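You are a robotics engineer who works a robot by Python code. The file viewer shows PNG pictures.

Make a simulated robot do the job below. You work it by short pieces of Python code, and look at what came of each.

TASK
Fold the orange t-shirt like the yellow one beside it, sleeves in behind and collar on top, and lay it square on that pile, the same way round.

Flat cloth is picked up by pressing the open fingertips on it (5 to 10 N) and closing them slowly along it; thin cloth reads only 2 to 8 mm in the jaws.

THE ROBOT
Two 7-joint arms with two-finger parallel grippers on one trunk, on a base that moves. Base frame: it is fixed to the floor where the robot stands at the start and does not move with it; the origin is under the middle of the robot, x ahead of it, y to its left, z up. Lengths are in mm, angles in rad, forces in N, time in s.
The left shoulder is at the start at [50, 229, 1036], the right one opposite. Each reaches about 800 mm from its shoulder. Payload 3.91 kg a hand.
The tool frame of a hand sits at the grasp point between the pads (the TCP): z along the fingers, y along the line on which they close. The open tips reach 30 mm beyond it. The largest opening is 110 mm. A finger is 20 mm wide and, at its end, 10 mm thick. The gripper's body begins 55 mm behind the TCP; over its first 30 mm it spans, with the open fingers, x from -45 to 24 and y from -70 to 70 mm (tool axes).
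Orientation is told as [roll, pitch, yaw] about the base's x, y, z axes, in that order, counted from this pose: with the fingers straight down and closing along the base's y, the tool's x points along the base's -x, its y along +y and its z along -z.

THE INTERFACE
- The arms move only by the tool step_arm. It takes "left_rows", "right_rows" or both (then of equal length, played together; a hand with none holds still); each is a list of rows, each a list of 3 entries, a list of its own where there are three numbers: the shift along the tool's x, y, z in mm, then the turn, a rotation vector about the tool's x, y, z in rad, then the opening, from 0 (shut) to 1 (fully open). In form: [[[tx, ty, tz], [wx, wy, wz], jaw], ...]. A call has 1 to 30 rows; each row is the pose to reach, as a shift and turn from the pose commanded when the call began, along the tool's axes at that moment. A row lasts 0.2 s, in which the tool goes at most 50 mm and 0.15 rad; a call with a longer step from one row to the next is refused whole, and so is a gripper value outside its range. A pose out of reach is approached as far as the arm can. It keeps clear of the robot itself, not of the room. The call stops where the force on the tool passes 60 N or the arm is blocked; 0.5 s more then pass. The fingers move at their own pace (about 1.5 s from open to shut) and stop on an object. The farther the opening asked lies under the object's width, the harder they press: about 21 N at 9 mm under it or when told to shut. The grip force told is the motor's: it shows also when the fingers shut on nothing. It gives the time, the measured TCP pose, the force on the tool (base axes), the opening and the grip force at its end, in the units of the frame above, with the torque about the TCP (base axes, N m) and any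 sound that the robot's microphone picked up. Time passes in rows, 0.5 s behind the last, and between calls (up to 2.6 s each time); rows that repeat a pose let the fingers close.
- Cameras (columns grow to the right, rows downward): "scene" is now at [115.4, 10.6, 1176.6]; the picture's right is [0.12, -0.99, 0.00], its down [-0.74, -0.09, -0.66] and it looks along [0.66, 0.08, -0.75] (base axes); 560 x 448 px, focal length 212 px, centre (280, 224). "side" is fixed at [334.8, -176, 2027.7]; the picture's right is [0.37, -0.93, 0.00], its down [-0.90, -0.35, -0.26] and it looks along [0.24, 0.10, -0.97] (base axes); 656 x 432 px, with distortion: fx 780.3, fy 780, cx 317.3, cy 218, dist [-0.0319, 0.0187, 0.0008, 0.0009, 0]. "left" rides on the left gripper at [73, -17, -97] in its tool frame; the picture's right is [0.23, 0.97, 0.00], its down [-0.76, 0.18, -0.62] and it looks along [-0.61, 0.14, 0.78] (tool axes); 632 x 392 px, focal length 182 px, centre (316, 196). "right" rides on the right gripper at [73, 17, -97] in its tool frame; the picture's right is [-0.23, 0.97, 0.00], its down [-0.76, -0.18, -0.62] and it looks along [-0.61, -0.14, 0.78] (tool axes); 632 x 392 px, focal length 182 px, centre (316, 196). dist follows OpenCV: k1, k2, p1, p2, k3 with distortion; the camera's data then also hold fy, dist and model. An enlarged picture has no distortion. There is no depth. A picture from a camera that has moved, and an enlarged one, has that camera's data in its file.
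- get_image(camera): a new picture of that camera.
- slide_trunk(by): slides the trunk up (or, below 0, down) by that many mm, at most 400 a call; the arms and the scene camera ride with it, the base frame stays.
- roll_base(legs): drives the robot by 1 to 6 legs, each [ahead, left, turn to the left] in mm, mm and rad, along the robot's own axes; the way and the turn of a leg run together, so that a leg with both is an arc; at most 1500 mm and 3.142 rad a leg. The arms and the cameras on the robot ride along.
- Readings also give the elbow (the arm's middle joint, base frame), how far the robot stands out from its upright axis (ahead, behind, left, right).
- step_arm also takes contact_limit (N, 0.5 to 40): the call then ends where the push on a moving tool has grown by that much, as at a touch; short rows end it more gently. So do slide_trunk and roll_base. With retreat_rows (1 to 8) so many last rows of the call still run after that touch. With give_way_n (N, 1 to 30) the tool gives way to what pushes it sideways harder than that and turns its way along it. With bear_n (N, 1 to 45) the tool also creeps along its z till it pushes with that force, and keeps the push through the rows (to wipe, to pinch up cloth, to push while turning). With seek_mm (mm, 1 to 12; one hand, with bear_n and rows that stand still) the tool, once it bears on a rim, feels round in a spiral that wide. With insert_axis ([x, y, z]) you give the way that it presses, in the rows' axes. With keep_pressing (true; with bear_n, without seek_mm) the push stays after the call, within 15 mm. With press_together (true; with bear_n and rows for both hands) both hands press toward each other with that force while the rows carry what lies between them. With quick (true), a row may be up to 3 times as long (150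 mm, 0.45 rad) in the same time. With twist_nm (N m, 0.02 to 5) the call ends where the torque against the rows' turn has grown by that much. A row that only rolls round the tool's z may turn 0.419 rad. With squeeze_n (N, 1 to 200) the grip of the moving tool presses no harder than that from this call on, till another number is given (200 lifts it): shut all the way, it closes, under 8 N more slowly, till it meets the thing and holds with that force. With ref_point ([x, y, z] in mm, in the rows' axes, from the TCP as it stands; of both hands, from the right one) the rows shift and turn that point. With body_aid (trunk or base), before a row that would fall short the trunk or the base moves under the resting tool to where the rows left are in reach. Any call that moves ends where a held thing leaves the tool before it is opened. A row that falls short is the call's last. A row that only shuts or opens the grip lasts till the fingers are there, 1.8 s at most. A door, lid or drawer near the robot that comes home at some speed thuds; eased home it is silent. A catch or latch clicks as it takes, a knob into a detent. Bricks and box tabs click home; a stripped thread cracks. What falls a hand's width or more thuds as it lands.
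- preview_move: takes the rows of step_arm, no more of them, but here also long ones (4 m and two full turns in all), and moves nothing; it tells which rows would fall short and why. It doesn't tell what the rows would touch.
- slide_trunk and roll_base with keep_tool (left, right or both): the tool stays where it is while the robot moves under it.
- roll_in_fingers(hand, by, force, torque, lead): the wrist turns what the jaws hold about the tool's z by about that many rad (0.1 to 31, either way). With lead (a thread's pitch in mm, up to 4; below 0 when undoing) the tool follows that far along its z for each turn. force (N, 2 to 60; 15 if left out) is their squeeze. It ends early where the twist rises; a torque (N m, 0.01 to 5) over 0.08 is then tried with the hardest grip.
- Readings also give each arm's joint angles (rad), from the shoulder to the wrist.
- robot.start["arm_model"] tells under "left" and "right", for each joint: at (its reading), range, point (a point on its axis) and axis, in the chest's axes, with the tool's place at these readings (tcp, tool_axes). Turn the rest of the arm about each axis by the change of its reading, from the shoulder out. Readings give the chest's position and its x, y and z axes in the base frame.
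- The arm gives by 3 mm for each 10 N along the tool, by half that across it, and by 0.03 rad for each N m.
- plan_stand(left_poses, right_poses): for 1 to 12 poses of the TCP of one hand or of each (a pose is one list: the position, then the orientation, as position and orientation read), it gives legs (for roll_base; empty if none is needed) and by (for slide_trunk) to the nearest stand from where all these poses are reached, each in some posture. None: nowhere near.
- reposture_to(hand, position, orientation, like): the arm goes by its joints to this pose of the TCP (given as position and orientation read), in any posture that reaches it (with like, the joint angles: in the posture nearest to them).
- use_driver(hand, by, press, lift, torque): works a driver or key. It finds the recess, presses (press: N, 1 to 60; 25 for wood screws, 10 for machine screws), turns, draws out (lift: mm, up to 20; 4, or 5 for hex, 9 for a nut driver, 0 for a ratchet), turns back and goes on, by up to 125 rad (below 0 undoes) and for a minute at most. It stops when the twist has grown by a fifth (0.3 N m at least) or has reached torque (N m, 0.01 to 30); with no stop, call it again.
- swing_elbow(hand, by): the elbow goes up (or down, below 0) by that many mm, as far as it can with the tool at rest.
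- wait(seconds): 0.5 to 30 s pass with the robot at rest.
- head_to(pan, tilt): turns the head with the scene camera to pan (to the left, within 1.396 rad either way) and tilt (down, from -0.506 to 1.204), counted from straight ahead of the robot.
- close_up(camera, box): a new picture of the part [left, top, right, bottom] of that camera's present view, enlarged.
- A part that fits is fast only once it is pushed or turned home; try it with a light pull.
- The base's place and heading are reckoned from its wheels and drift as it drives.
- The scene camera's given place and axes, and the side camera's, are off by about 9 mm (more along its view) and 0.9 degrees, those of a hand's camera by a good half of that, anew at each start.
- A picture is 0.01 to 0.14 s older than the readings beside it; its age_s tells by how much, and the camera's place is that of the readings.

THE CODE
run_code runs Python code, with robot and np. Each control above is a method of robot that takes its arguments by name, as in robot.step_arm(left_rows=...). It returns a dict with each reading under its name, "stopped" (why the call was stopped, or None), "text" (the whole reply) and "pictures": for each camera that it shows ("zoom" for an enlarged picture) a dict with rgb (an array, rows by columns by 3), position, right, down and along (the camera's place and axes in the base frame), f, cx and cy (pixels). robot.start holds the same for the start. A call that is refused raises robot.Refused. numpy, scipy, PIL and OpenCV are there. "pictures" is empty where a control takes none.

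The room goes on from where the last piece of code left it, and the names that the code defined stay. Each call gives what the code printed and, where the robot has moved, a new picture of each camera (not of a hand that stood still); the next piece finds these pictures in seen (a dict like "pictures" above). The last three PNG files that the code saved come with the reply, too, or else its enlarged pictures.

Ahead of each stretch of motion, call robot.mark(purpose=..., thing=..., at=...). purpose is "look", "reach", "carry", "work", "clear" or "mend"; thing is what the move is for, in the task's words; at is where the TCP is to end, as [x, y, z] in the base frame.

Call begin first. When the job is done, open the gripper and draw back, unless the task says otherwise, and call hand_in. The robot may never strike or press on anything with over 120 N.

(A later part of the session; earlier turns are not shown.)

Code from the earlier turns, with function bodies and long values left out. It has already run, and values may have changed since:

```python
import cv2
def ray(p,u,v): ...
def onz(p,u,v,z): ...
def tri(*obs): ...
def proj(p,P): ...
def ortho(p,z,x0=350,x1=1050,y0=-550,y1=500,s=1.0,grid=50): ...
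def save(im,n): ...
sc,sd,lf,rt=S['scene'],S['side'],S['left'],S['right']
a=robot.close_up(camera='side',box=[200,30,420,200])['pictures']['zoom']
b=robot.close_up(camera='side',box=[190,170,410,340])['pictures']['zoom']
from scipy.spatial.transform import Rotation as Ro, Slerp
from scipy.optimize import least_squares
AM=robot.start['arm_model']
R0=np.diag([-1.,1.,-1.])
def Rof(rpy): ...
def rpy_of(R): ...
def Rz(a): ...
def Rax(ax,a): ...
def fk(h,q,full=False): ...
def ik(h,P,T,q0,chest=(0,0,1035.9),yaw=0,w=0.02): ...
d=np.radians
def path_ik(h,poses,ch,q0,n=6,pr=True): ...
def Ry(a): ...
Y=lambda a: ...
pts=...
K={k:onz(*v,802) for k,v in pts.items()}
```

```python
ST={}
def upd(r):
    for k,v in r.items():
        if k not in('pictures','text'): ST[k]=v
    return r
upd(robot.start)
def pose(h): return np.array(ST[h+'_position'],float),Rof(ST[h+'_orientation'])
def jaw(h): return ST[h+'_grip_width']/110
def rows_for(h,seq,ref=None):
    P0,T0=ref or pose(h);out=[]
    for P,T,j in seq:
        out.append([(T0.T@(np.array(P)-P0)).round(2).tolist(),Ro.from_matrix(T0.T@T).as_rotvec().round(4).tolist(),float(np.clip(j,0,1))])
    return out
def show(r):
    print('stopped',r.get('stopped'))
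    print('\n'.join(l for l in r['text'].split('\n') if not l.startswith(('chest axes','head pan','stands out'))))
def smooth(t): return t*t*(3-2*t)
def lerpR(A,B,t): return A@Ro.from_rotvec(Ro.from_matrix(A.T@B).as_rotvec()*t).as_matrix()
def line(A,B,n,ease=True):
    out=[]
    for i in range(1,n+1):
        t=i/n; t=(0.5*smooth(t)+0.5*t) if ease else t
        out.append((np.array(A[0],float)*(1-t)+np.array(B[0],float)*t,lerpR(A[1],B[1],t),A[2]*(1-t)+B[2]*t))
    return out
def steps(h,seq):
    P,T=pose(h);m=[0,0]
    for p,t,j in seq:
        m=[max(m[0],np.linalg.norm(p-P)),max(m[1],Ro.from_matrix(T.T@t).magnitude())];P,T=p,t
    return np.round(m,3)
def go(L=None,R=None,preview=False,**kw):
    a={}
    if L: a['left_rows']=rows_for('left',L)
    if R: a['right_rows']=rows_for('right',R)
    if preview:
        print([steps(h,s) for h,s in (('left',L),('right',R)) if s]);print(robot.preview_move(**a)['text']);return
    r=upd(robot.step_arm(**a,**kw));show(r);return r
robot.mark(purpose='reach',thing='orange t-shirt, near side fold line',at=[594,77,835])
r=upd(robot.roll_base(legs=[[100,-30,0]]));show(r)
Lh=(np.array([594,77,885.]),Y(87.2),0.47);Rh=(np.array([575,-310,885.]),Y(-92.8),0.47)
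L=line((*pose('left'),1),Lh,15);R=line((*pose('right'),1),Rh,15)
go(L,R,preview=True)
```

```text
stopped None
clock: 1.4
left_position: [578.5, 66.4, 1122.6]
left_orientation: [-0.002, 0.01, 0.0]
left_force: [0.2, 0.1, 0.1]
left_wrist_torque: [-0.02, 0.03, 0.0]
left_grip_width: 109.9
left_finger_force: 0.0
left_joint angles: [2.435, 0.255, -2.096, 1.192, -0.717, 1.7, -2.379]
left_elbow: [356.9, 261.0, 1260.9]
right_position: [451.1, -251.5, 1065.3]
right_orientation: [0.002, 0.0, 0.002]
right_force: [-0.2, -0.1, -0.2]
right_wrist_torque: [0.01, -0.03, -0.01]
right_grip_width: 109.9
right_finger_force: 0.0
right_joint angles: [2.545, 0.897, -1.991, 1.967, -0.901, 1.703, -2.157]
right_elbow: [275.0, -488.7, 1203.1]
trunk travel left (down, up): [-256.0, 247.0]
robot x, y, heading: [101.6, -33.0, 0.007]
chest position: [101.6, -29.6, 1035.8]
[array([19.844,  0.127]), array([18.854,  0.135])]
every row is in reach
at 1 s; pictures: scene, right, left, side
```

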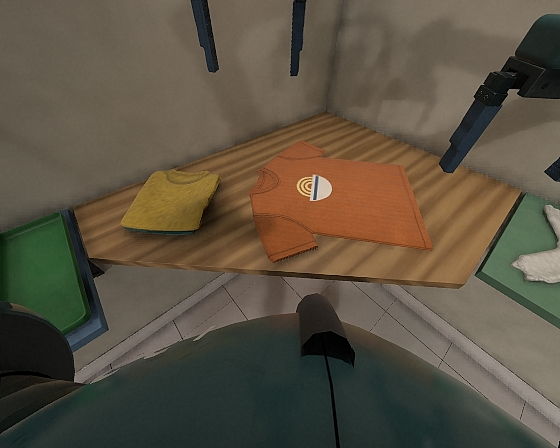

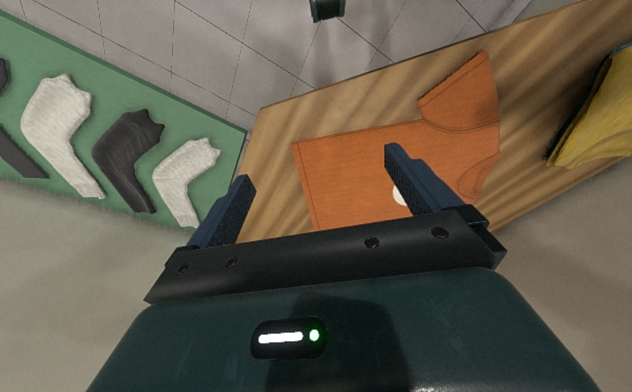

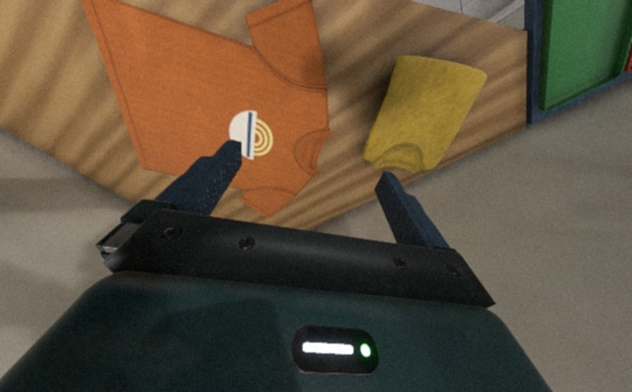

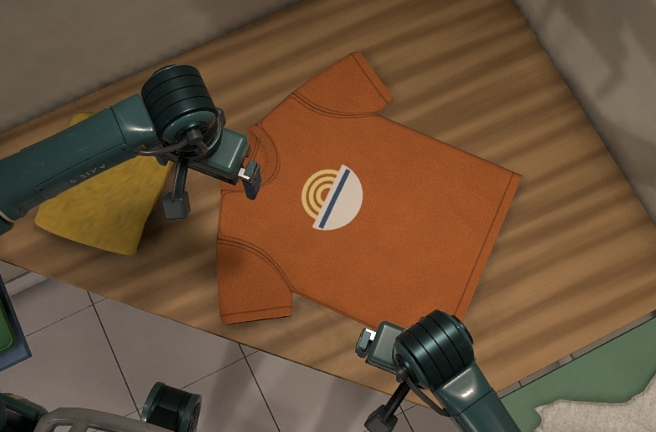

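```python
S1=dict(seen)
robot.mark(purpose='reach',thing='orange t-shirt, near side fold line at shoulder and hem',at=[594,77,835])
r=go(L,R)
```

```text
stopped None
clock: 5.0
left_position: [594.5, 76.6, 884.5]
left_orientation: [-0.005, -0.002, 1.527]
left_force: [0.1, 0.1, 0.3]
left_wrist_torque: [-0.01, 0.02, 0.0]
left_grip_width: 50.8
left_finger_force: 0.1
left_joint angles: [2.112, 0.354, -2.224, 1.566, -1.025, 1.183, -0.682]
left_elbow: [412.0, 291.9, 1178.2]
right_position: [575.4, -310.2, 885.1]
right_orientation: [-0.003, 0.002, -1.62]
right_force: [0.0, -0.2, -0.2]
right_wrist_torque: [0.02, 0.0, -0.01]
right_grip_width: 51.5
right_finger_force: 0.1
right_joint angles: [2.11, 0.876, -2.183, 1.717, -1.255, 1.354, -0.82]
right_elbow: [339.1, -486.0, 1134.1]
left joints allow a turn about the tool's z of: [2.443, -3.84]
right joints allow a turn about the tool's z of: [3.84, -2.094]
trunk travel left (down, up): [-256.0, 247.0]
robot x, y, heading: [102.1, -33.2, 0.007]
chest position: [101.8, -29.7, 1035.4]
at 5 s; pictures: scene, right, left, side
```

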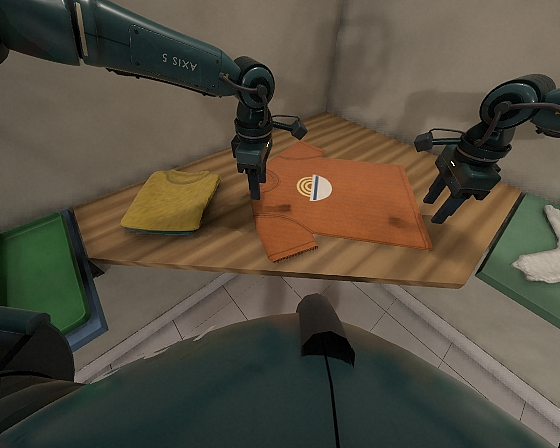

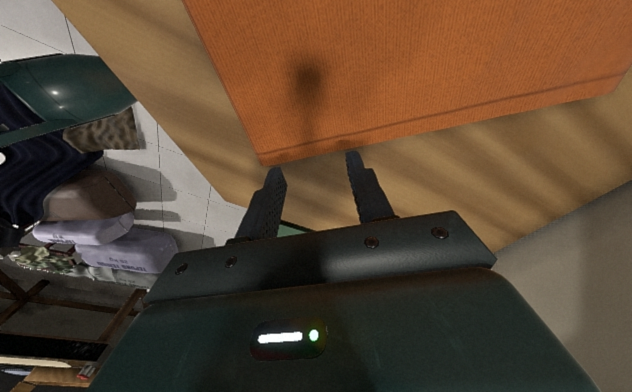

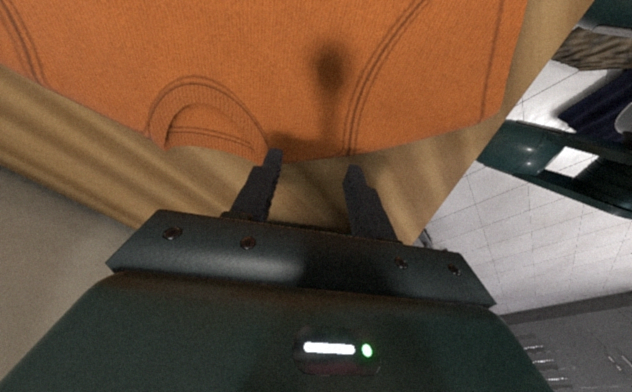

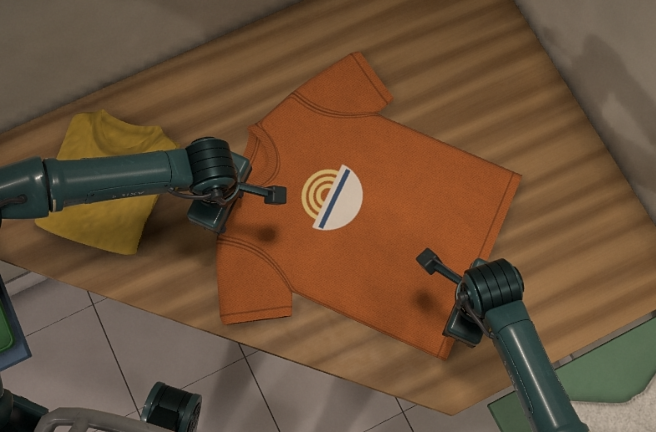

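```python
S2=dict(seen)
l2,r2=S2['left'],S2['right']
print('hemN',tri((r2,262,166),(S1['right'],291,144),(rt,292,184)), onz(r2,262,166,802))
print('hemF',onz(r2,613,91,802))
print('shN',tri((l2,350,154),(S1['left'],327,90)),onz(l2,350,154,802))
def mk(im,P,x1,y1,s,c=(0,255,255)):
    cv2.circle(im,(int(round((y1-P[1])*s)),int(round((x1-P[0])*s))),4,c,1)
i1=ortho(l2,803,400,860,-100,200,2);i2=ortho(r2,803,450,880,-420,-150,2)
for k,v in K.items(): mk(i1,v,860,200,2);mk(i2,v,880,-150,2)
mk(i1,Lh[0],860,200,2,(0,255,0));mk(i2,Rh[0],880,-150,2,(0,255,0))
save(i1,'o1.png');save(i2,'o2.png')
```

```text
hemN (array([ 510.3, -318.6,  801.9]), [0.8, 2.3, 2.1]) [ 509.72794478 -319.26882996  802.        ]
hemF [ 835.70787758 -335.12573198  802.        ]
shN (array([557.1,  83.7, 799.1]), [1.0, 1.0]) [557.25762447  81.65831961 802.        ]
at 5 s; pictures: o1.png, o2.png
```

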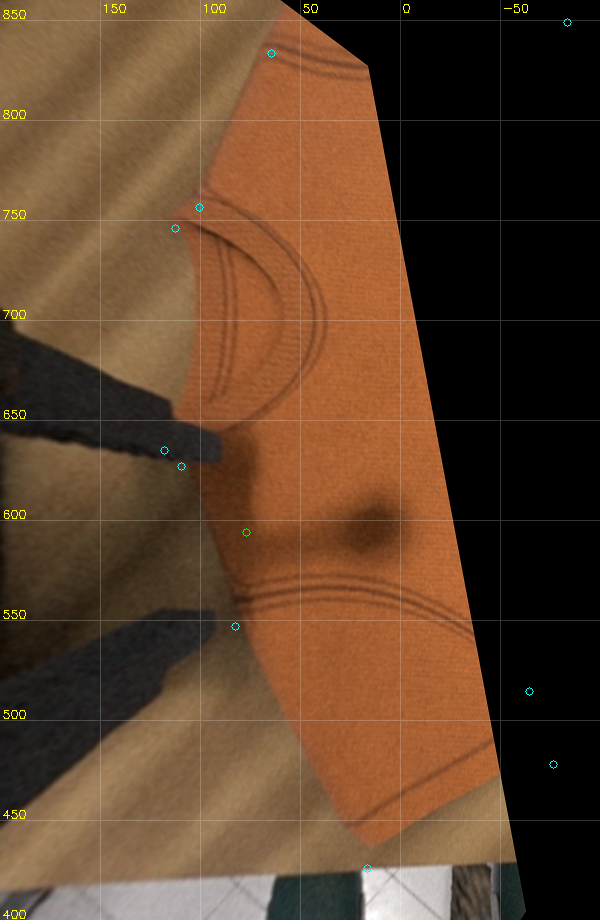

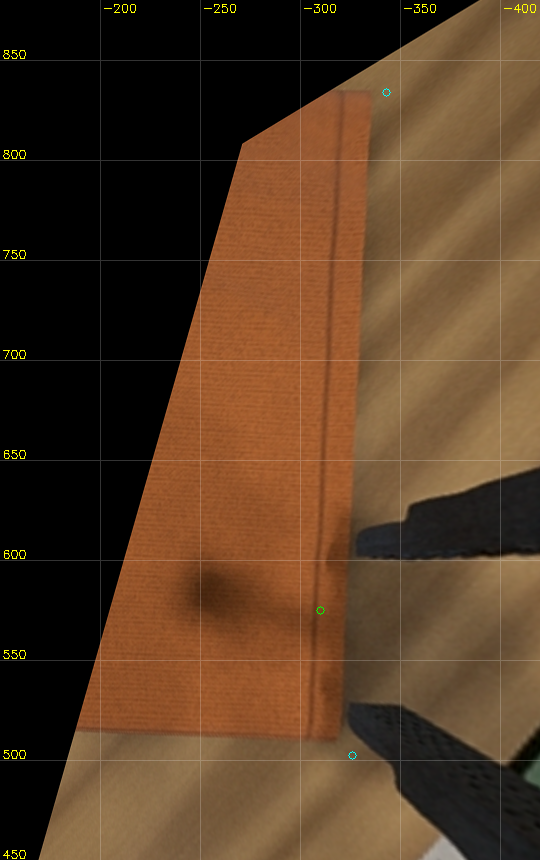

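```python
gL=np.array([604,77,839.]);gR=np.array([584,-303,839.])
L=line((*pose('left'),.47),(gL,Y(87.2),.47),4);R=line((*pose('right'),.47),(gR,Y(-92.8),.47),4)
r=go(L,R)
still=lambda j,n:[[[0,0,0],[0,0,0],j]]*n
r=upd(robot.step_arm(left_rows=still(.47,4),right_rows=still(.47,4),bear_n=7));show(r)
```

```text
stopped None
clock: 6.3
left_position: [603.4, 76.7, 839.6]
left_orientation: [0.003, 0.0, 1.518]
left_force: [-0.1, 0.0, 0.2]
left_wrist_torque: [-0.01, 0.0, 0.0]
left_grip_width: 50.8
left_finger_force: 0.0
left_joint angles: [1.984, 0.354, -2.199, 1.525, -1.121, 1.154, -0.675]
left_elbow: [427.9, 292.0, 1144.0]
right_position: [583.6, -302.9, 839.1]
right_orientation: [0.007, -0.005, -1.62]
right_force: [0.1, 0.0, 0.3]
right_wrist_torque: [-0.01, -0.01, -0.01]
right_grip_width: 51.5
right_finger_force: 0.0
right_joint angles: [1.997, 0.843, -2.182, 1.698, -1.326, 1.262, -0.789]
right_elbow: [355.9, -478.9, 1115.0]
left joints allow a turn about the tool's z of: [2.269, -3.84]
right joints allow a turn about the tool's z of: [3.84, -2.094]
trunk travel left (down, up): [-256.0, 247.0]
robot x, y, heading: [102.1, -33.2, 0.007]
chest position: [101.8, -29.8, 1035.5]
stopped None
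clock: 7.3
left_position: [603.3, 76.7, 829.6]
left_orientation: [0.002, 0.002, 1.518]
left_force: [0.2, -0.3, 2.7]
left_mean force: [-0.03, 0.06, 0.33]
left_wrist_torque: [0.02, 0.01, 0.0]
left_grip_width: 50.8
left_finger_force: 0.0
left_joint angles: [1.965, 0.351, -2.206, 1.525, -1.134, 1.134, -0.67]
left_elbow: [430.0, 291.1, 1139.0]
right_position: [583.9, -302.5, 833.1]
right_orientation: [0.005, -0.003, -1.62]
right_force: [-1.2, 0.3, 7.4]
right_mean force: [-0.37, -0.23, 2.73]
right_wrist_torque: [0.03, 0.13, -0.01]
right_grip_width: 51.5
right_finger_force: 0.1
right_joint angles: [1.981, 0.841, -2.185, 1.695, -1.333, 1.248, -0.791]
right_elbow: [357.0, -478.8, 1113.0]
left joints allow a turn about the tool's z of: [2.269, -3.84]
right joints allow a turn about the tool's z of: [3.84, -2.094]
trunk travel left (down, up): [-256.0, 247.0]
robot x, y, heading: [102.1, -33.1, 0.007]
chest position: [101.2, -29.4, 1035.7]
at 7 s; pictures: scene, right, left, side
```

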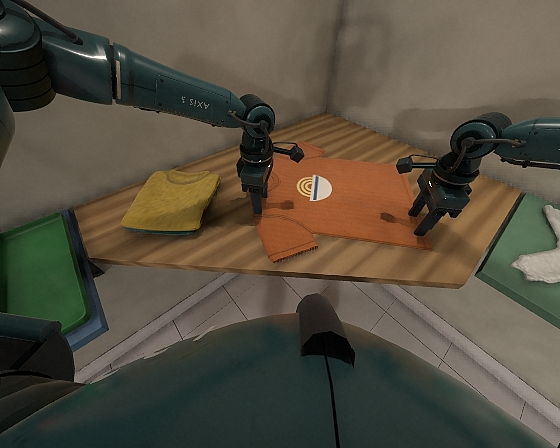

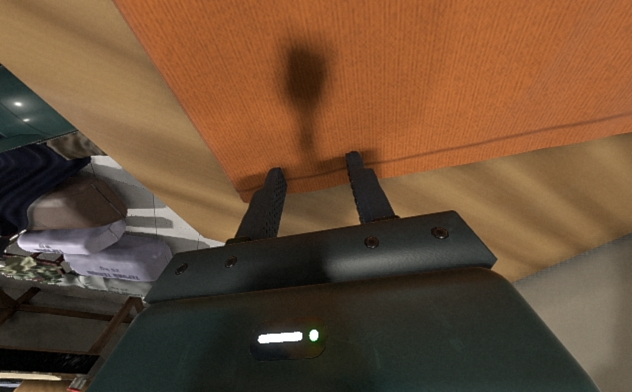

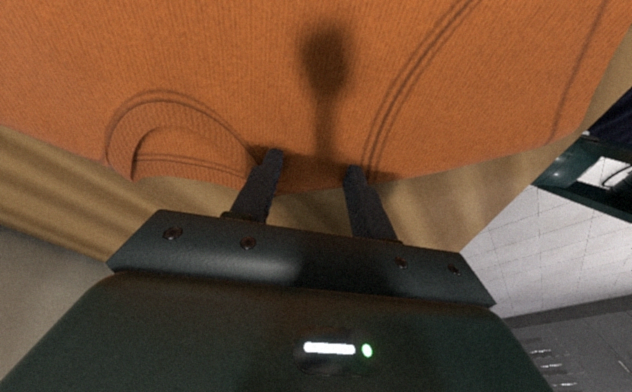

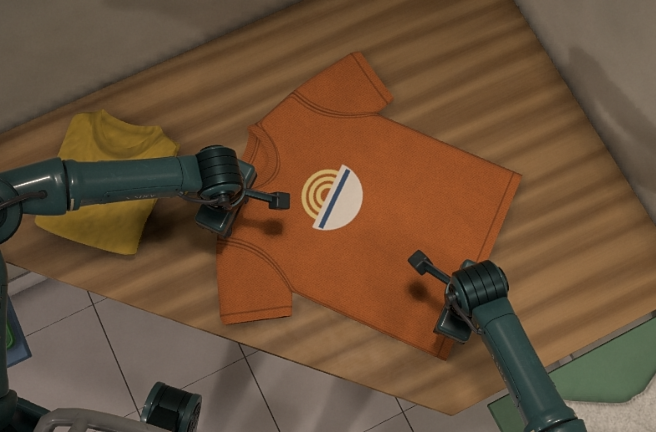

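```python
robot.mark(purpose='work',thing='pinch the orange t-shirt on its near fold line',at=[603,77,829])
js=[.47,.47,.47,.41,.35,.29,.23,.17,.11,.055,0,0]
rows=[[[0,0,0],[0,0,0],j] for j in js]
r=upd(robot.step_arm(left_rows=rows,right_rows=rows,bear_n=8));show(r)
zz=robot.close_up(camera='right',box=[220,90,420,230]);zz=robot.close_up(camera='left',box=[220,90,420,230]);zz=robot.close_up(camera='scene',box=[370,180,470,260])
```

```text
stopped None
clock: 16.2
left_position: [604.0, 76.1, 829.2]
left_orientation: [-0.002, 0.005, 1.518]
left_force: [-0.5, -0.6, 9.0]
left_mean force: [-0.37, -0.36, 7.83]
left_wrist_torque: [-0.04, -0.01, -0.01]
left_grip_width: 6.9
left_finger_force: 3.4
left_joint angles: [1.96, 0.354, -2.201, 1.522, -1.14, 1.133, -0.67]
left_elbow: [429.9, 291.8, 1136.9]
right_position: [584.2, -302.4, 833.3]
right_orientation: [0.004, 0.002, -1.618]
right_force: [-0.7, 1.3, 7.4]
right_mean force: [-0.96, 0.67, 7.93]
right_wrist_torque: [0.01, 0.05, -0.01]
right_grip_width: 6.7
right_finger_force: 2.1
right_joint angles: [1.976, 0.843, -2.176, 1.689, -1.33, 1.251, -0.796]
right_elbow: [356.9, -478.9, 1111.0]
left joints allow a turn about the tool's z of: [2.269, -3.84]
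right joints allow a turn about the tool's z of: [3.84, -2.094]
trunk travel left (down, up): [-256.0, 247.0]
robot x, y, heading: [102.1, -33.2, 0.007]
chest position: [100.6, -29.5, 1035.7]
at 16 s; pictures: scene, right, left, side, 028_zoom.png, 029_zoom.png, 030_zoom.png
```

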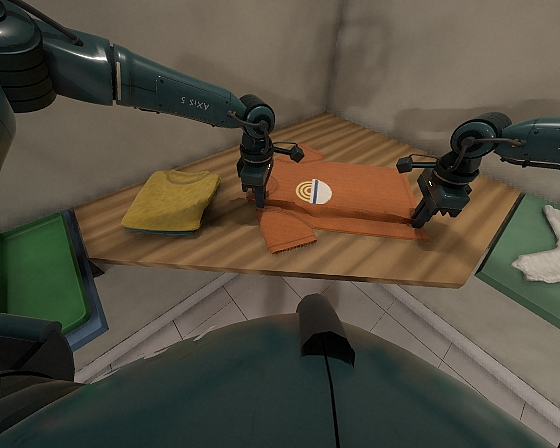

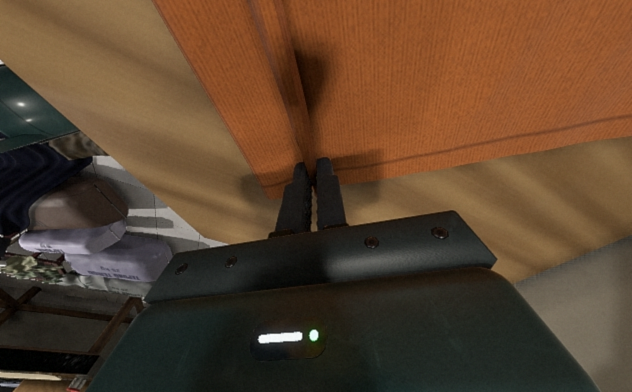

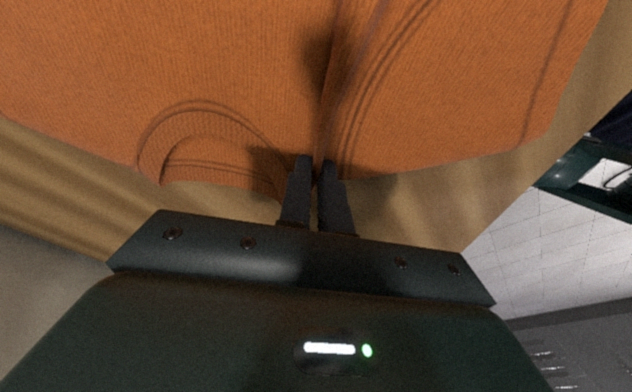

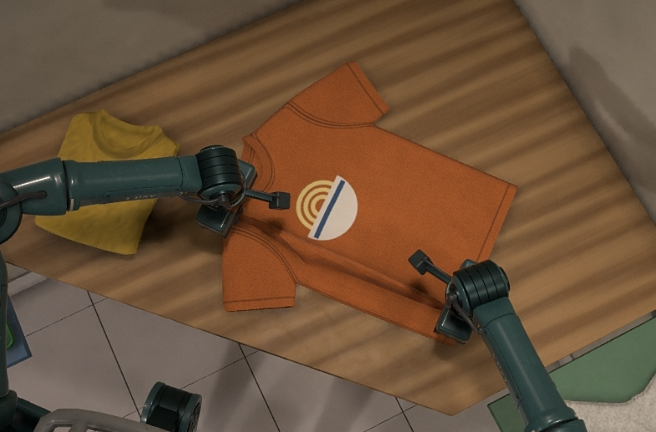

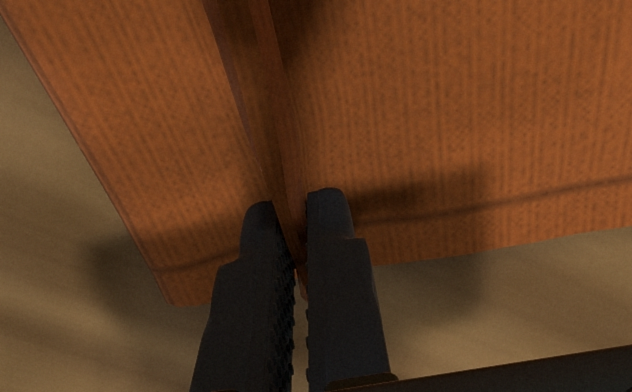

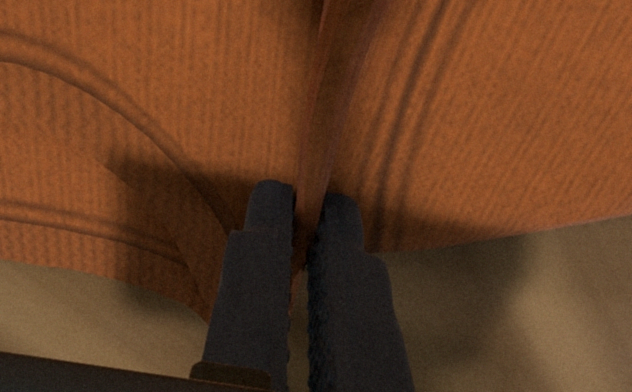

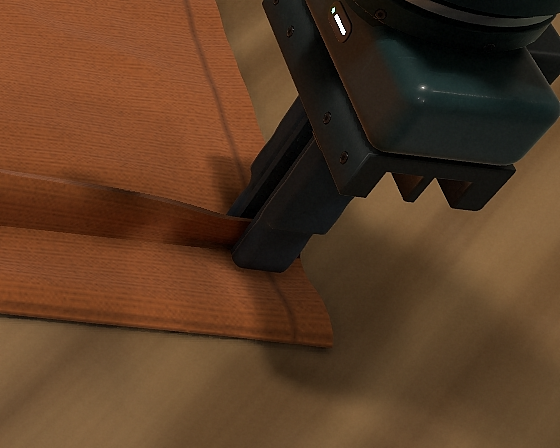

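```python
robot.mark(purpose='work',thing='fold the near side and sleeve of the orange t-shirt in behind',at=[668,74,992])
ax=np.array([0.049,0.9988,0]);lat=np.array([0.9988,-0.049,0]);up=np.array([0,0,1.])
P0L=np.array([604,76.3,829.2]);P0R=np.array([584.2,-302.5,833.3])
prof=[(0,1,0),(0,4,0),(3,14,0),(9,30,.3),(17,50,.6),(26,72,1),(35,95,1),(44,117,1),(52,136,1),(59,151,1),(63,160,1),(65,163,1)]
L=[(P0L+lat*u+up*h+ax*t,Y(87.2),0) for u,h,t in prof];R=[(P0R+lat*u+up*h-ax*t,Y(-92.8),0) for u,h,t in prof]
r=go(L,R)
zz=robot.close_up(camera='scene',box=[220,90,460,280])
```

```text
stopped None
clock: 19.3
left_position: [669.5, 74.5, 987.2]
left_orientation: [0.007, 0.0, 1.517]
left_force: [-0.4, -0.6, -0.5]
left_wrist_torque: [0.02, -0.06, -0.02]
left_grip_width: 4.1
left_finger_force: 21.3
left_joint angles: [2.072, 0.213, -2.066, 1.018, -0.958, 1.545, -0.956]
left_elbow: [424.9, 247.9, 1176.1]
right_position: [648.9, -306.0, 991.7]
right_orientation: [0.002, -0.007, -1.618]
right_force: [0.2, 0.6, 0.0]
right_wrist_torque: [-0.03, -0.01, -0.02]
right_grip_width: 4.1
right_finger_force: 20.6
right_joint angles: [2.117, 0.649, -2.039, 1.241, -1.138, 1.607, -1.026]
right_elbow: [377.1, -432.1, 1163.0]
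left joints allow a turn about the tool's z of: [2.094, -4.014]
right joints allow a turn about the tool's z of: [4.189, -1.92]
trunk travel left (down, up): [-256.0, 247.0]
robot x, y, heading: [102.1, -33.2, 0.007]
chest position: [101.7, -29.6, 1036.7]
at 20 s; pictures: scene, right, left, side, 033_zoom.png
```

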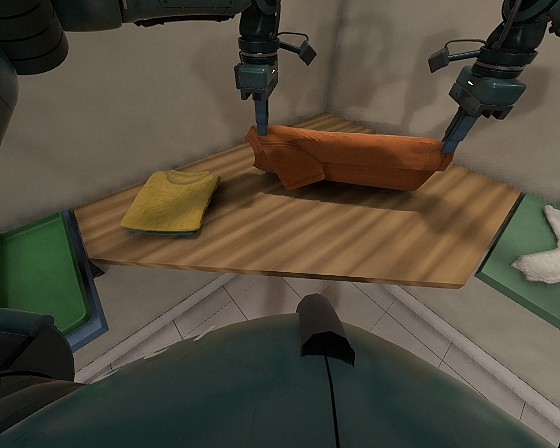

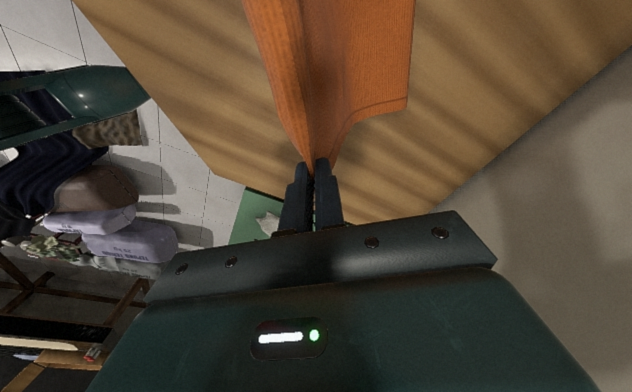

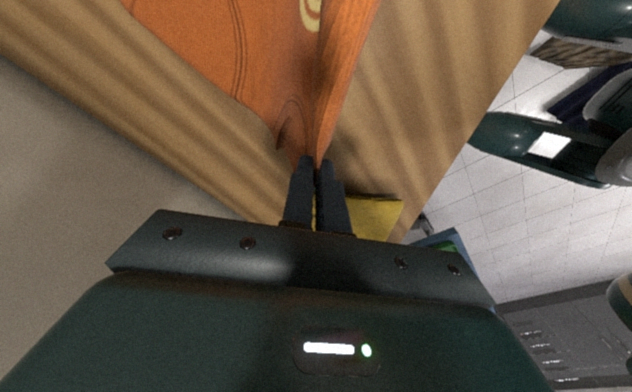

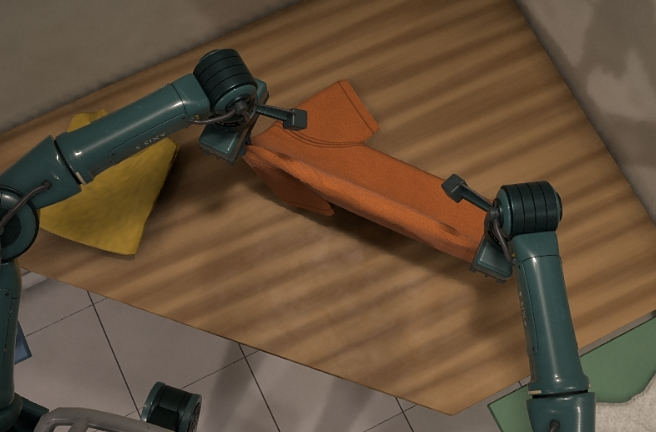

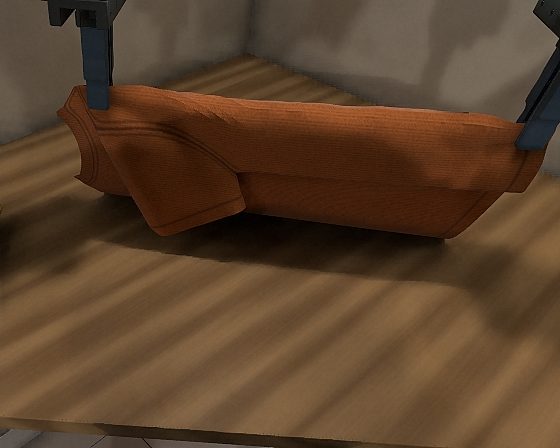

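```python
zc=zz['pictures']['zoom']
zd2=robot.close_up(camera='side',box=[230,120,400,240])['pictures']['zoom']
print(tri((zc,163,236),(seen['side'],285,205)),tri((zc,245,210),(seen['side'],333,215)))
for z in (810,830,850,870): print(z,onz(zc,163,236,z).round(),onz(zc,245,210,z).round(),proj(seen['side'],onz(zc,163,236,z)).round(),proj(seen['side'],onz(zc,245,210,z)).round())
```

```text
(array([635.2,   2.8, 831.6]), [5.0, 5.0]) (array([638.2, -78.3, 871. ]), [4.3, 4.3])
810 [663.   9. 810.] [724. -85. 810.] [[285. 191.]] [[353. 178.]]
830 [638.   8. 830.] [697. -82. 830.] [[280. 201.]] [[345. 188.]]
850 [614.   6. 850.] [669. -78. 850.] [[275. 212.]] [[337. 199.]]
870 [590.   5. 870.] [641. -74. 870.] [[269. 223.]] [[329. 211.]]
at 20 s; pictures: 035_zoom.png
```

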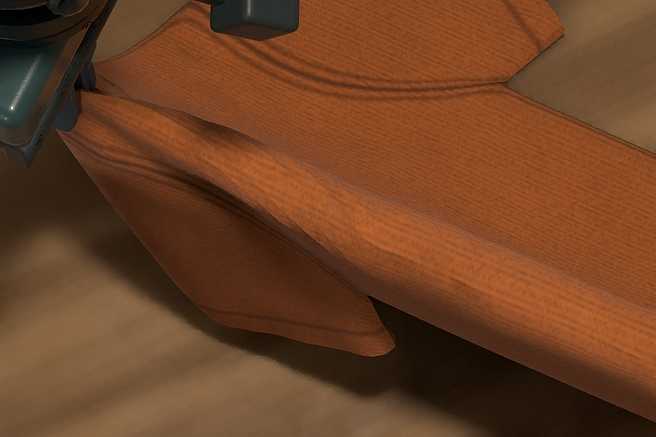

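```python
def tipPose(tip,T,j): return (np.array(tip)-30*T[:,2],T,j)
zL,zR=799.2,803.3
tL=np.array([669.5,74.5,zL]);tR=np.array([649,-306,zR])
prof=[(1,155,0),(4,147,1),(10,137,2),(20,128,4),(34,119,6),(50,108,8),(66,96,10),(82,83,12),(98,69,14),(113,56,16),(128,44,18),(142,34,20),(155,25,22),(166,17,24),(174,12,25),(178,10,25)]
L=[tipPose(tL-lat*u+up*h,Rax(ax,-d(t))@Y(87.2),0) for u,h,t in prof];R=[tipPose(tR-lat*u+up*h,Rax(ax,-d(t))@Y(-92.8),0) for u,h,t in prof]
go(L,R,preview=True)
```

```text
[array([22.189,  0.035]), array([22.189,  0.035])]
every row is in reach
at 20 s; pictures: scene, side
```

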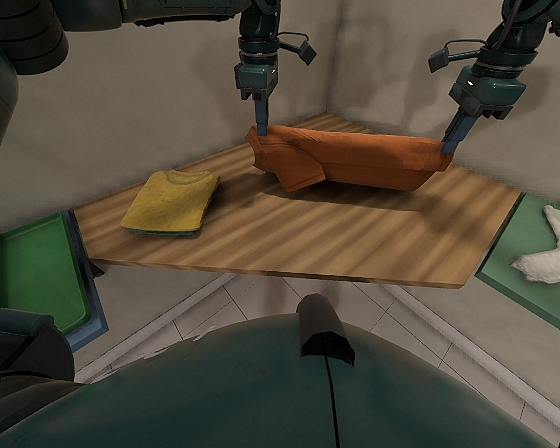

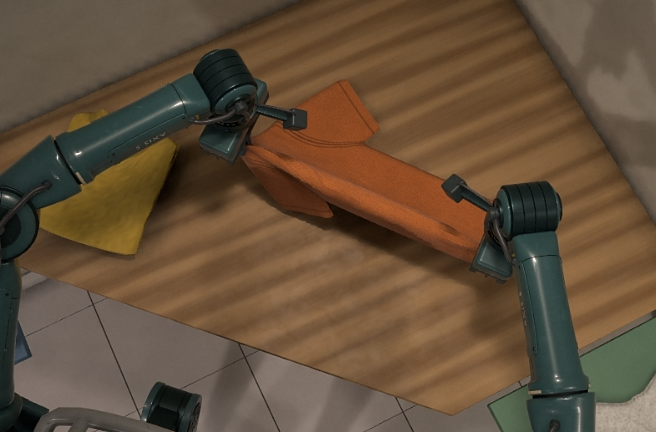

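```python
robot.mark(purpose='work',thing='lay the near side and sleeve in under the orange t-shirt',at=L[-1][0].round().tolist())
r=go(L[:9],R[:9])
zz=robot.close_up(camera='scene',box=[220,110,480,300])
```

```text
stopped None
clock: 22.1
left_position: [564.4, 79.4, 897.9]
left_orientation: [-0.241, 0.002, 1.526]
left_force: [-0.2, -0.5, -0.6]
left_wrist_torque: [-0.01, 0.0, -0.02]
left_grip_width: 4.1
left_finger_force: 21.1
left_joint angles: [2.227, 0.461, -2.222, 1.897, -1.318, 1.03, -0.372]
left_elbow: [385.0, 323.1, 1200.8]
right_position: [543.8, -301.2, 901.5]
right_orientation: [0.237, 0.0, -1.623]
right_force: [0.2, -0.1, -0.2]
right_wrist_torque: [0.09, 0.02, 0.01]
right_grip_width: 4.1
right_finger_force: 21.2
right_joint angles: [2.201, 1.038, -2.159, 2.042, -1.511, 1.274, -0.583]
right_elbow: [296.9, -517.0, 1128.9]
left joints allow a turn about the tool's z of: [2.618, -3.491]
right joints allow a turn about the tool's z of: [3.491, -2.269]
trunk travel left (down, up): [-256.0, 247.0]
robot x, y, heading: [102.1, -33.2, 0.007]
chest position: [101.8, -29.6, 1036.8]
at 22 s; pictures: scene, right, left, side, 039_zoom.png
```

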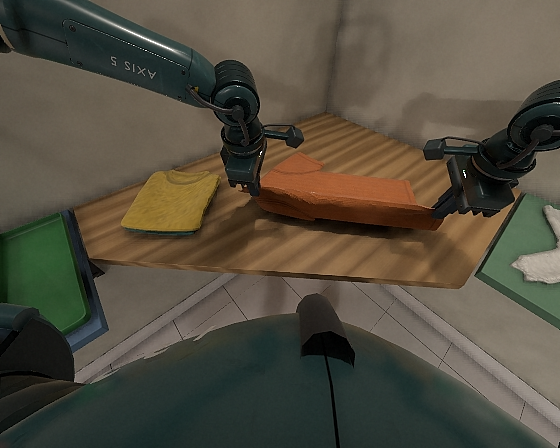

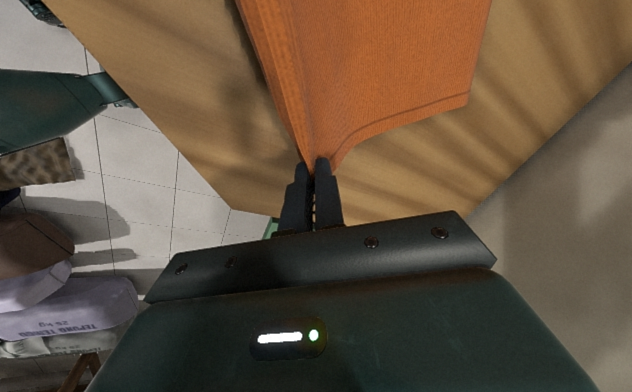

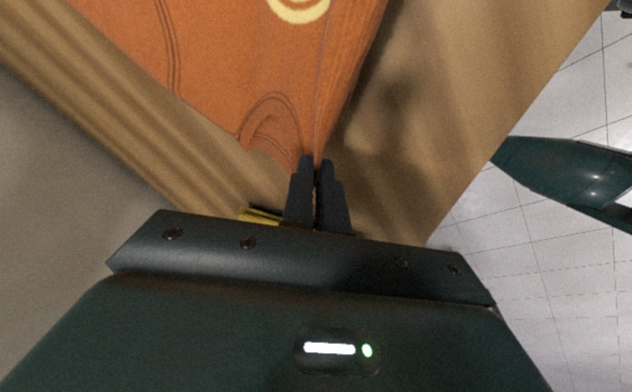

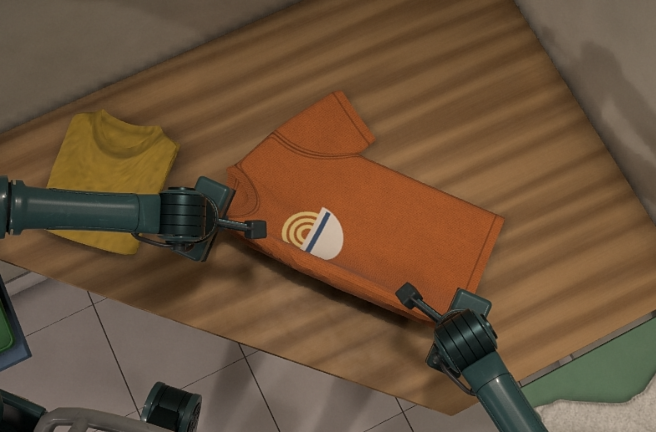

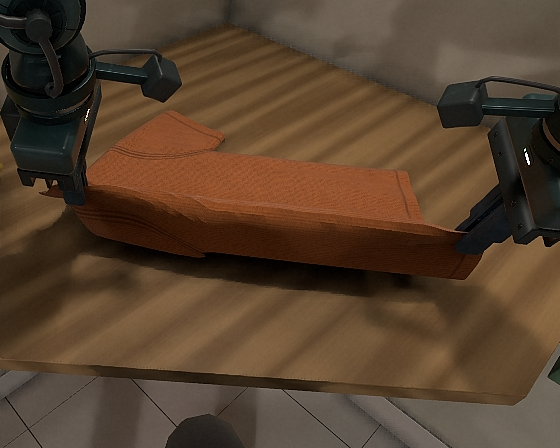

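```python
r=go(L[9:],R[9:])
zz=robot.close_up(camera='scene',box=[200,130,500,320])
zd2=robot.close_up(camera='side',box=[180,100,520,380])
```

```text
stopped None
clock: 24.3
left_position: [479.5, 83.6, 835.9]
left_orientation: [-0.438, -0.002, 1.522]
left_force: [-0.2, -0.2, -0.7]
left_wrist_torque: [-0.05, -0.06, -0.04]
left_grip_width: 4.1
left_finger_force: 21.4
left_joint angles: [2.142, 0.513, -2.248, 2.347, -1.951, 1.044, 0.279]
left_elbow: [391.9, 338.0, 1173.1]
right_position: [459.3, -295.6, 840.4]
right_orientation: [0.436, 0.002, -1.619]
right_force: [0.1, -0.2, -0.6]
right_wrist_torque: [0.09, -0.06, 0.04]
right_grip_width: 4.1
right_finger_force: 20.7
right_joint angles: [2.051, 1.311, -2.183, 2.499, -2.046, 1.25, -0.255]
right_elbow: [241.8, -553.9, 1068.0]
left joints allow a turn about the tool's z of: [3.491, -2.967]
right joints allow a turn about the tool's z of: [3.316, -2.793]
trunk travel left (down, up): [-256.0, 247.0]
robot x, y, heading: [102.1, -33.2, 0.007]
chest position: [101.9, -29.7, 1033.9]
at 24 s; pictures: scene, right, left, side, 042_zoom.png, 043_zoom.png
```

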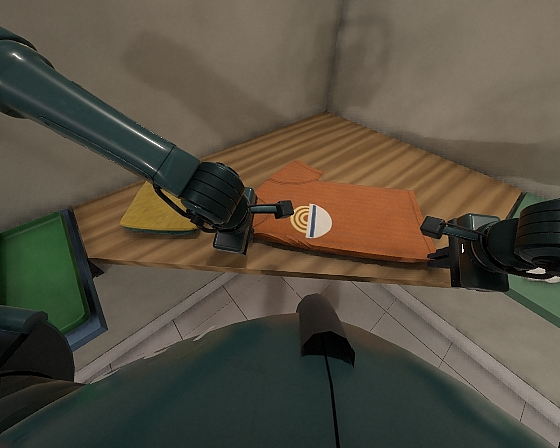

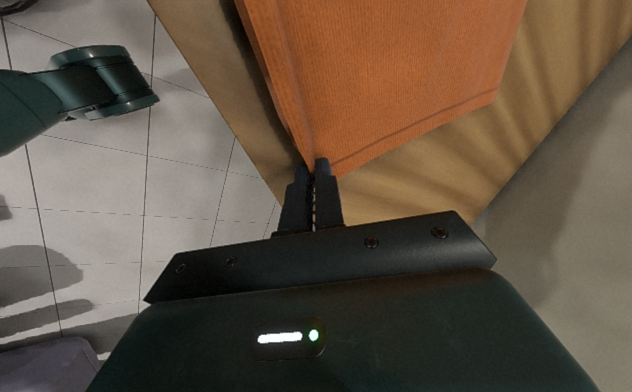

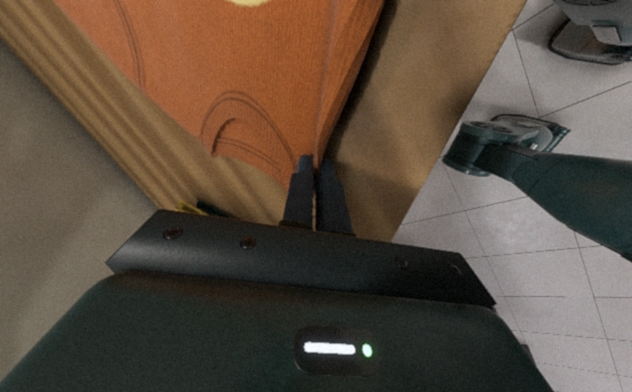

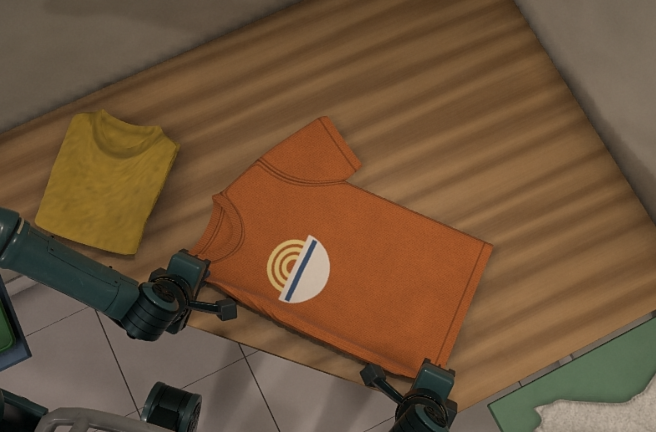

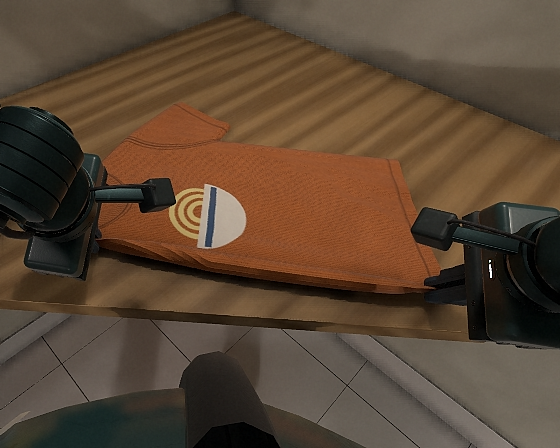

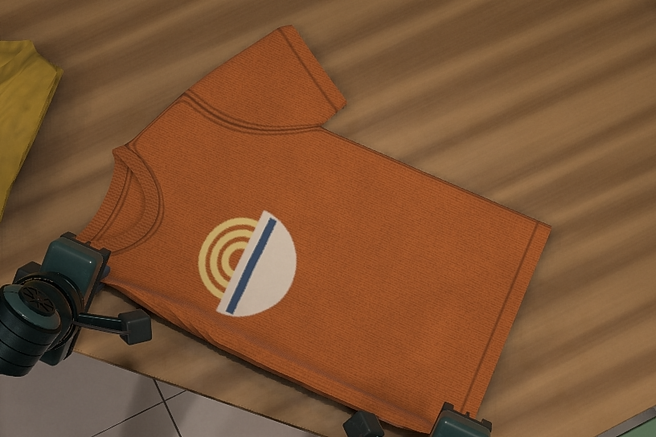

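```python
S3=dict(seen)
zp=robot.close_up(camera='side',box=[20,95,200,265])['pictures']['zoom']
save(ortho(zp,835,430,720,160,430,3),'o3.png')
i1=ortho(S3['left'],803,420,860,-100,200,2);i2=ortho(S3['right'],804,420,800,-420,-150,2)
save(np.hstack([i1[:760],i2]),'o1.png');save(ortho(zd2['pictures']['zoom'],803,400,880,-400,200,1.6),'o2.png')
print(onz(S3['right'],495,100,805),onz(S3['left'],213,156,803),onz(S3['left'],202,143,803))
```

```text
[ 705.49200663 -325.96660873  805.        ] [616.69283267 119.0139562  803.        ] [630.35350573 108.47565746 803.        ]
at 24 s; pictures: o3.png, o1.png, o2.png
```

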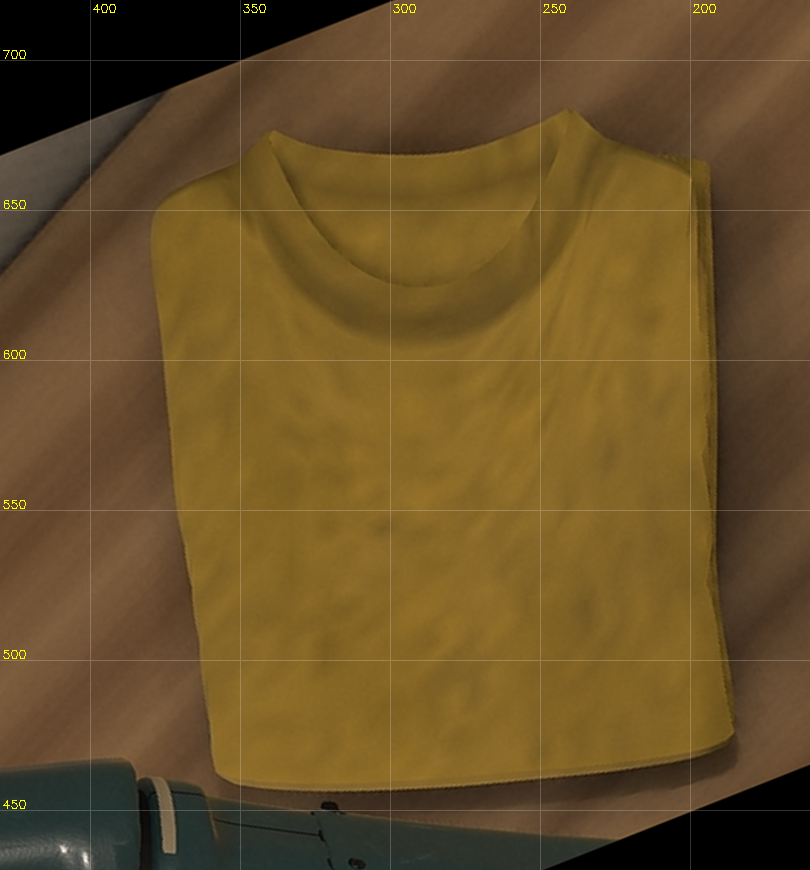

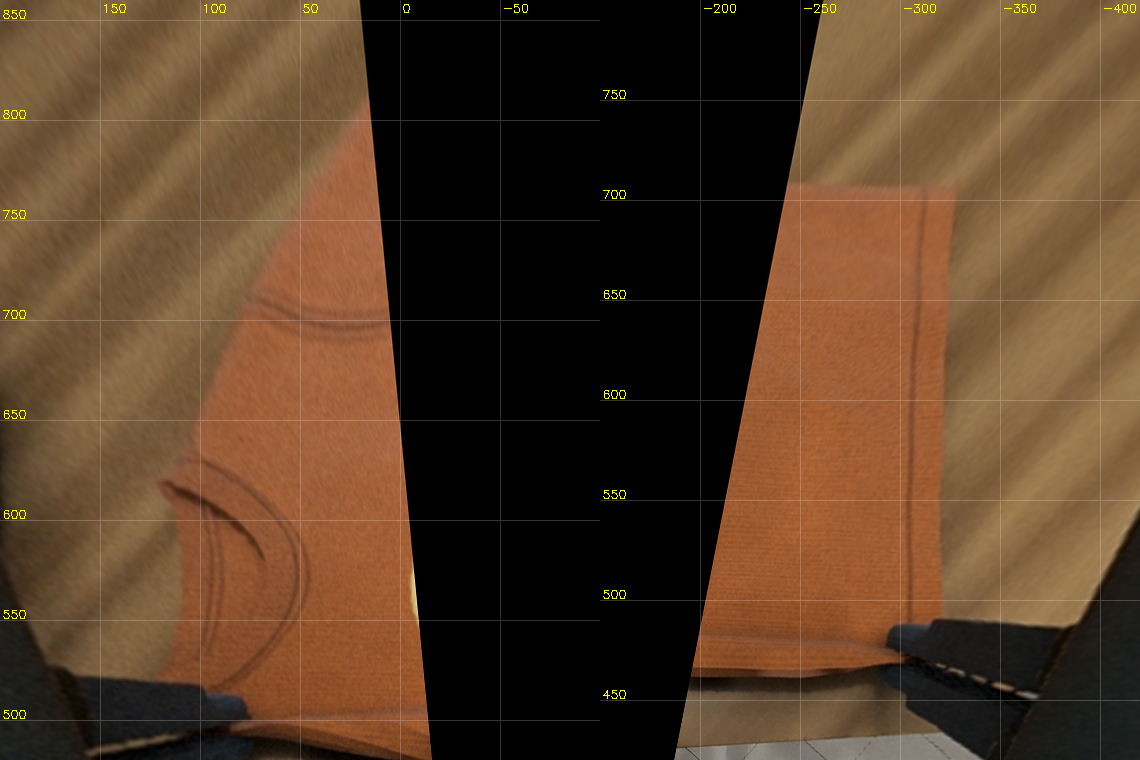

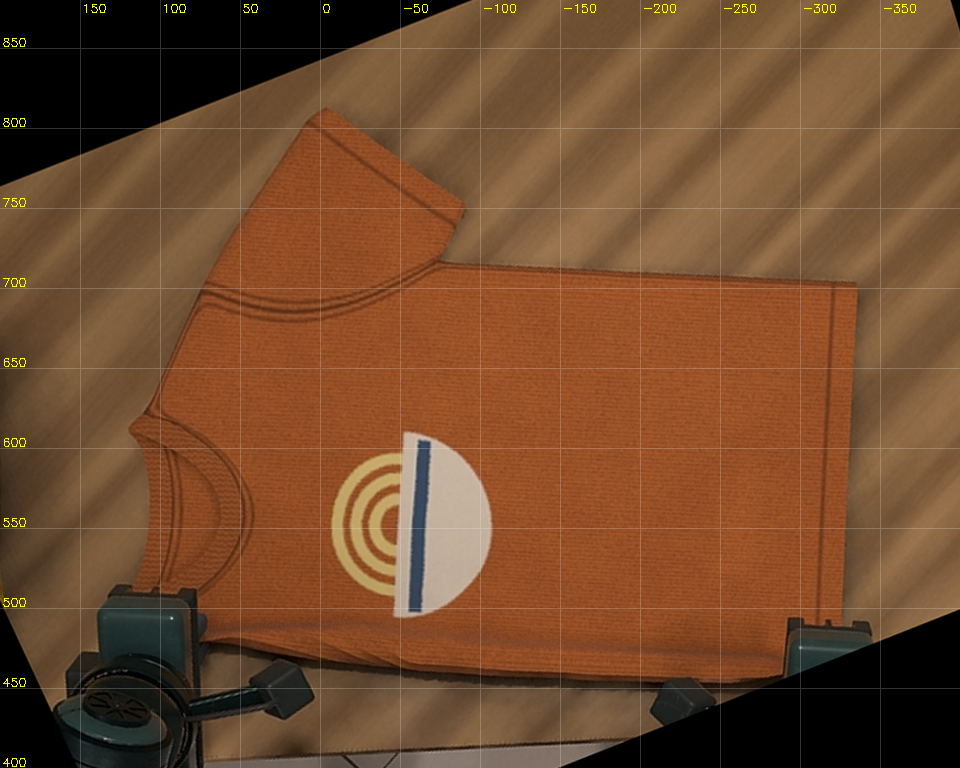

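```python
robot.mark(purpose='reach',thing='orange t-shirt, far side fold line at shoulder and hem',at=[659,76,832])
def rel_path(h,yaw,goal):
    P,T=pose(h);zt=T[:,2]
    s=[(P-lat*2+up*1,T,.13),(P-lat*5+up*3,T,.2),(P-lat*6+up*4-zt*8,T,.22),(P-lat*6+up*6-zt*22,T,.24)]
    A=s[-1][0];G=np.array(goal,float)
    C1=A-zt*25+up*15;C2=G+up*45-lat*40
    for t in np.linspace(0,1,11)[1:]:
        e=0.5*t+0.5*smooth(t)
        p=(1-e)**3*A+3*e*(1-e)**2*C1+3*e*e*(1-e)*C2+e**3*G
        s.append((p,lerpR(T,Y(yaw),smooth(t)),.24+(.47-.24)*min(1,1.5*t)))
    return s
L=rel_path('left',87.2,[659,76,855]);R=rel_path('right',-92.8,[640,-303,859])
print(steps('left',L),steps('right',R));print(np.array([p for p,_,_ in L]).round())
r=go(L,R)
zd2=robot.close_up(camera='side',box=[170,100,520,400])
```

```text
[34.218  0.065] [34.43   0.065]
[[478.  84. 837.]
 [475.  84. 839.]
 [470.  84. 847.]
 [464.  84. 862.]
 [464.  84. 869.]
 [470.  84. 876.]
 [486.  83. 883.]
 [511.  82. 888.]
 [543.  81. 889.]
 [577.  80. 887.]
 [608.  78. 881.]
 [633.  77. 872.]
 [650.  76. 863.]
 [659.  76. 855.]]
stopped None
clock: 25.5
left_position: [470.0, 84.1, 846.8]
left_orientation: [-0.436, -0.002, 1.52]
left_force: [-0.5, -0.1, -0.8]
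left_wrist_torque: [-0.01, -0.09, -0.01]
left_grip_width: 24.4
left_finger_force: 0.0
left_joint angles: [2.173, 0.527, -2.227, 2.382, -1.915, 1.061, 0.279]
left_elbow: [386.1, 342.0, 1180.0]
right_position: [456.6, -296.3, 843.2]
right_orientation: [0.435, 0.002, -1.621]
right_force: [-0.2, -0.9, -0.6]
right_wrist_torque: [0.11, -0.09, 0.04]
right_grip_width: 24.2
right_finger_force: 0.1
right_joint angles: [2.058, 1.319, -2.178, 2.508, -2.033, 1.26, -0.262]
right_elbow: [239.1, -555.1, 1068.1]
right hand out of reach, approached as far as the arm can: row 3 (row 3: joint 4 at its end (1 is at the shoulder); short by 11.0 mm and 0.0 rad)
left joints allow a turn about the tool's z of: [3.491, -2.967]
right joints allow a turn about the tool's z of: [3.316, -2.793]
trunk travel left (down, up): [-256.0, 247.0]
robot x, y, heading: [102.1, -33.2, 0.007]
chest position: [102.0, -29.7, 1033.9]
at 25 s; pictures: scene, right, left, side, 047_zoom.png
```

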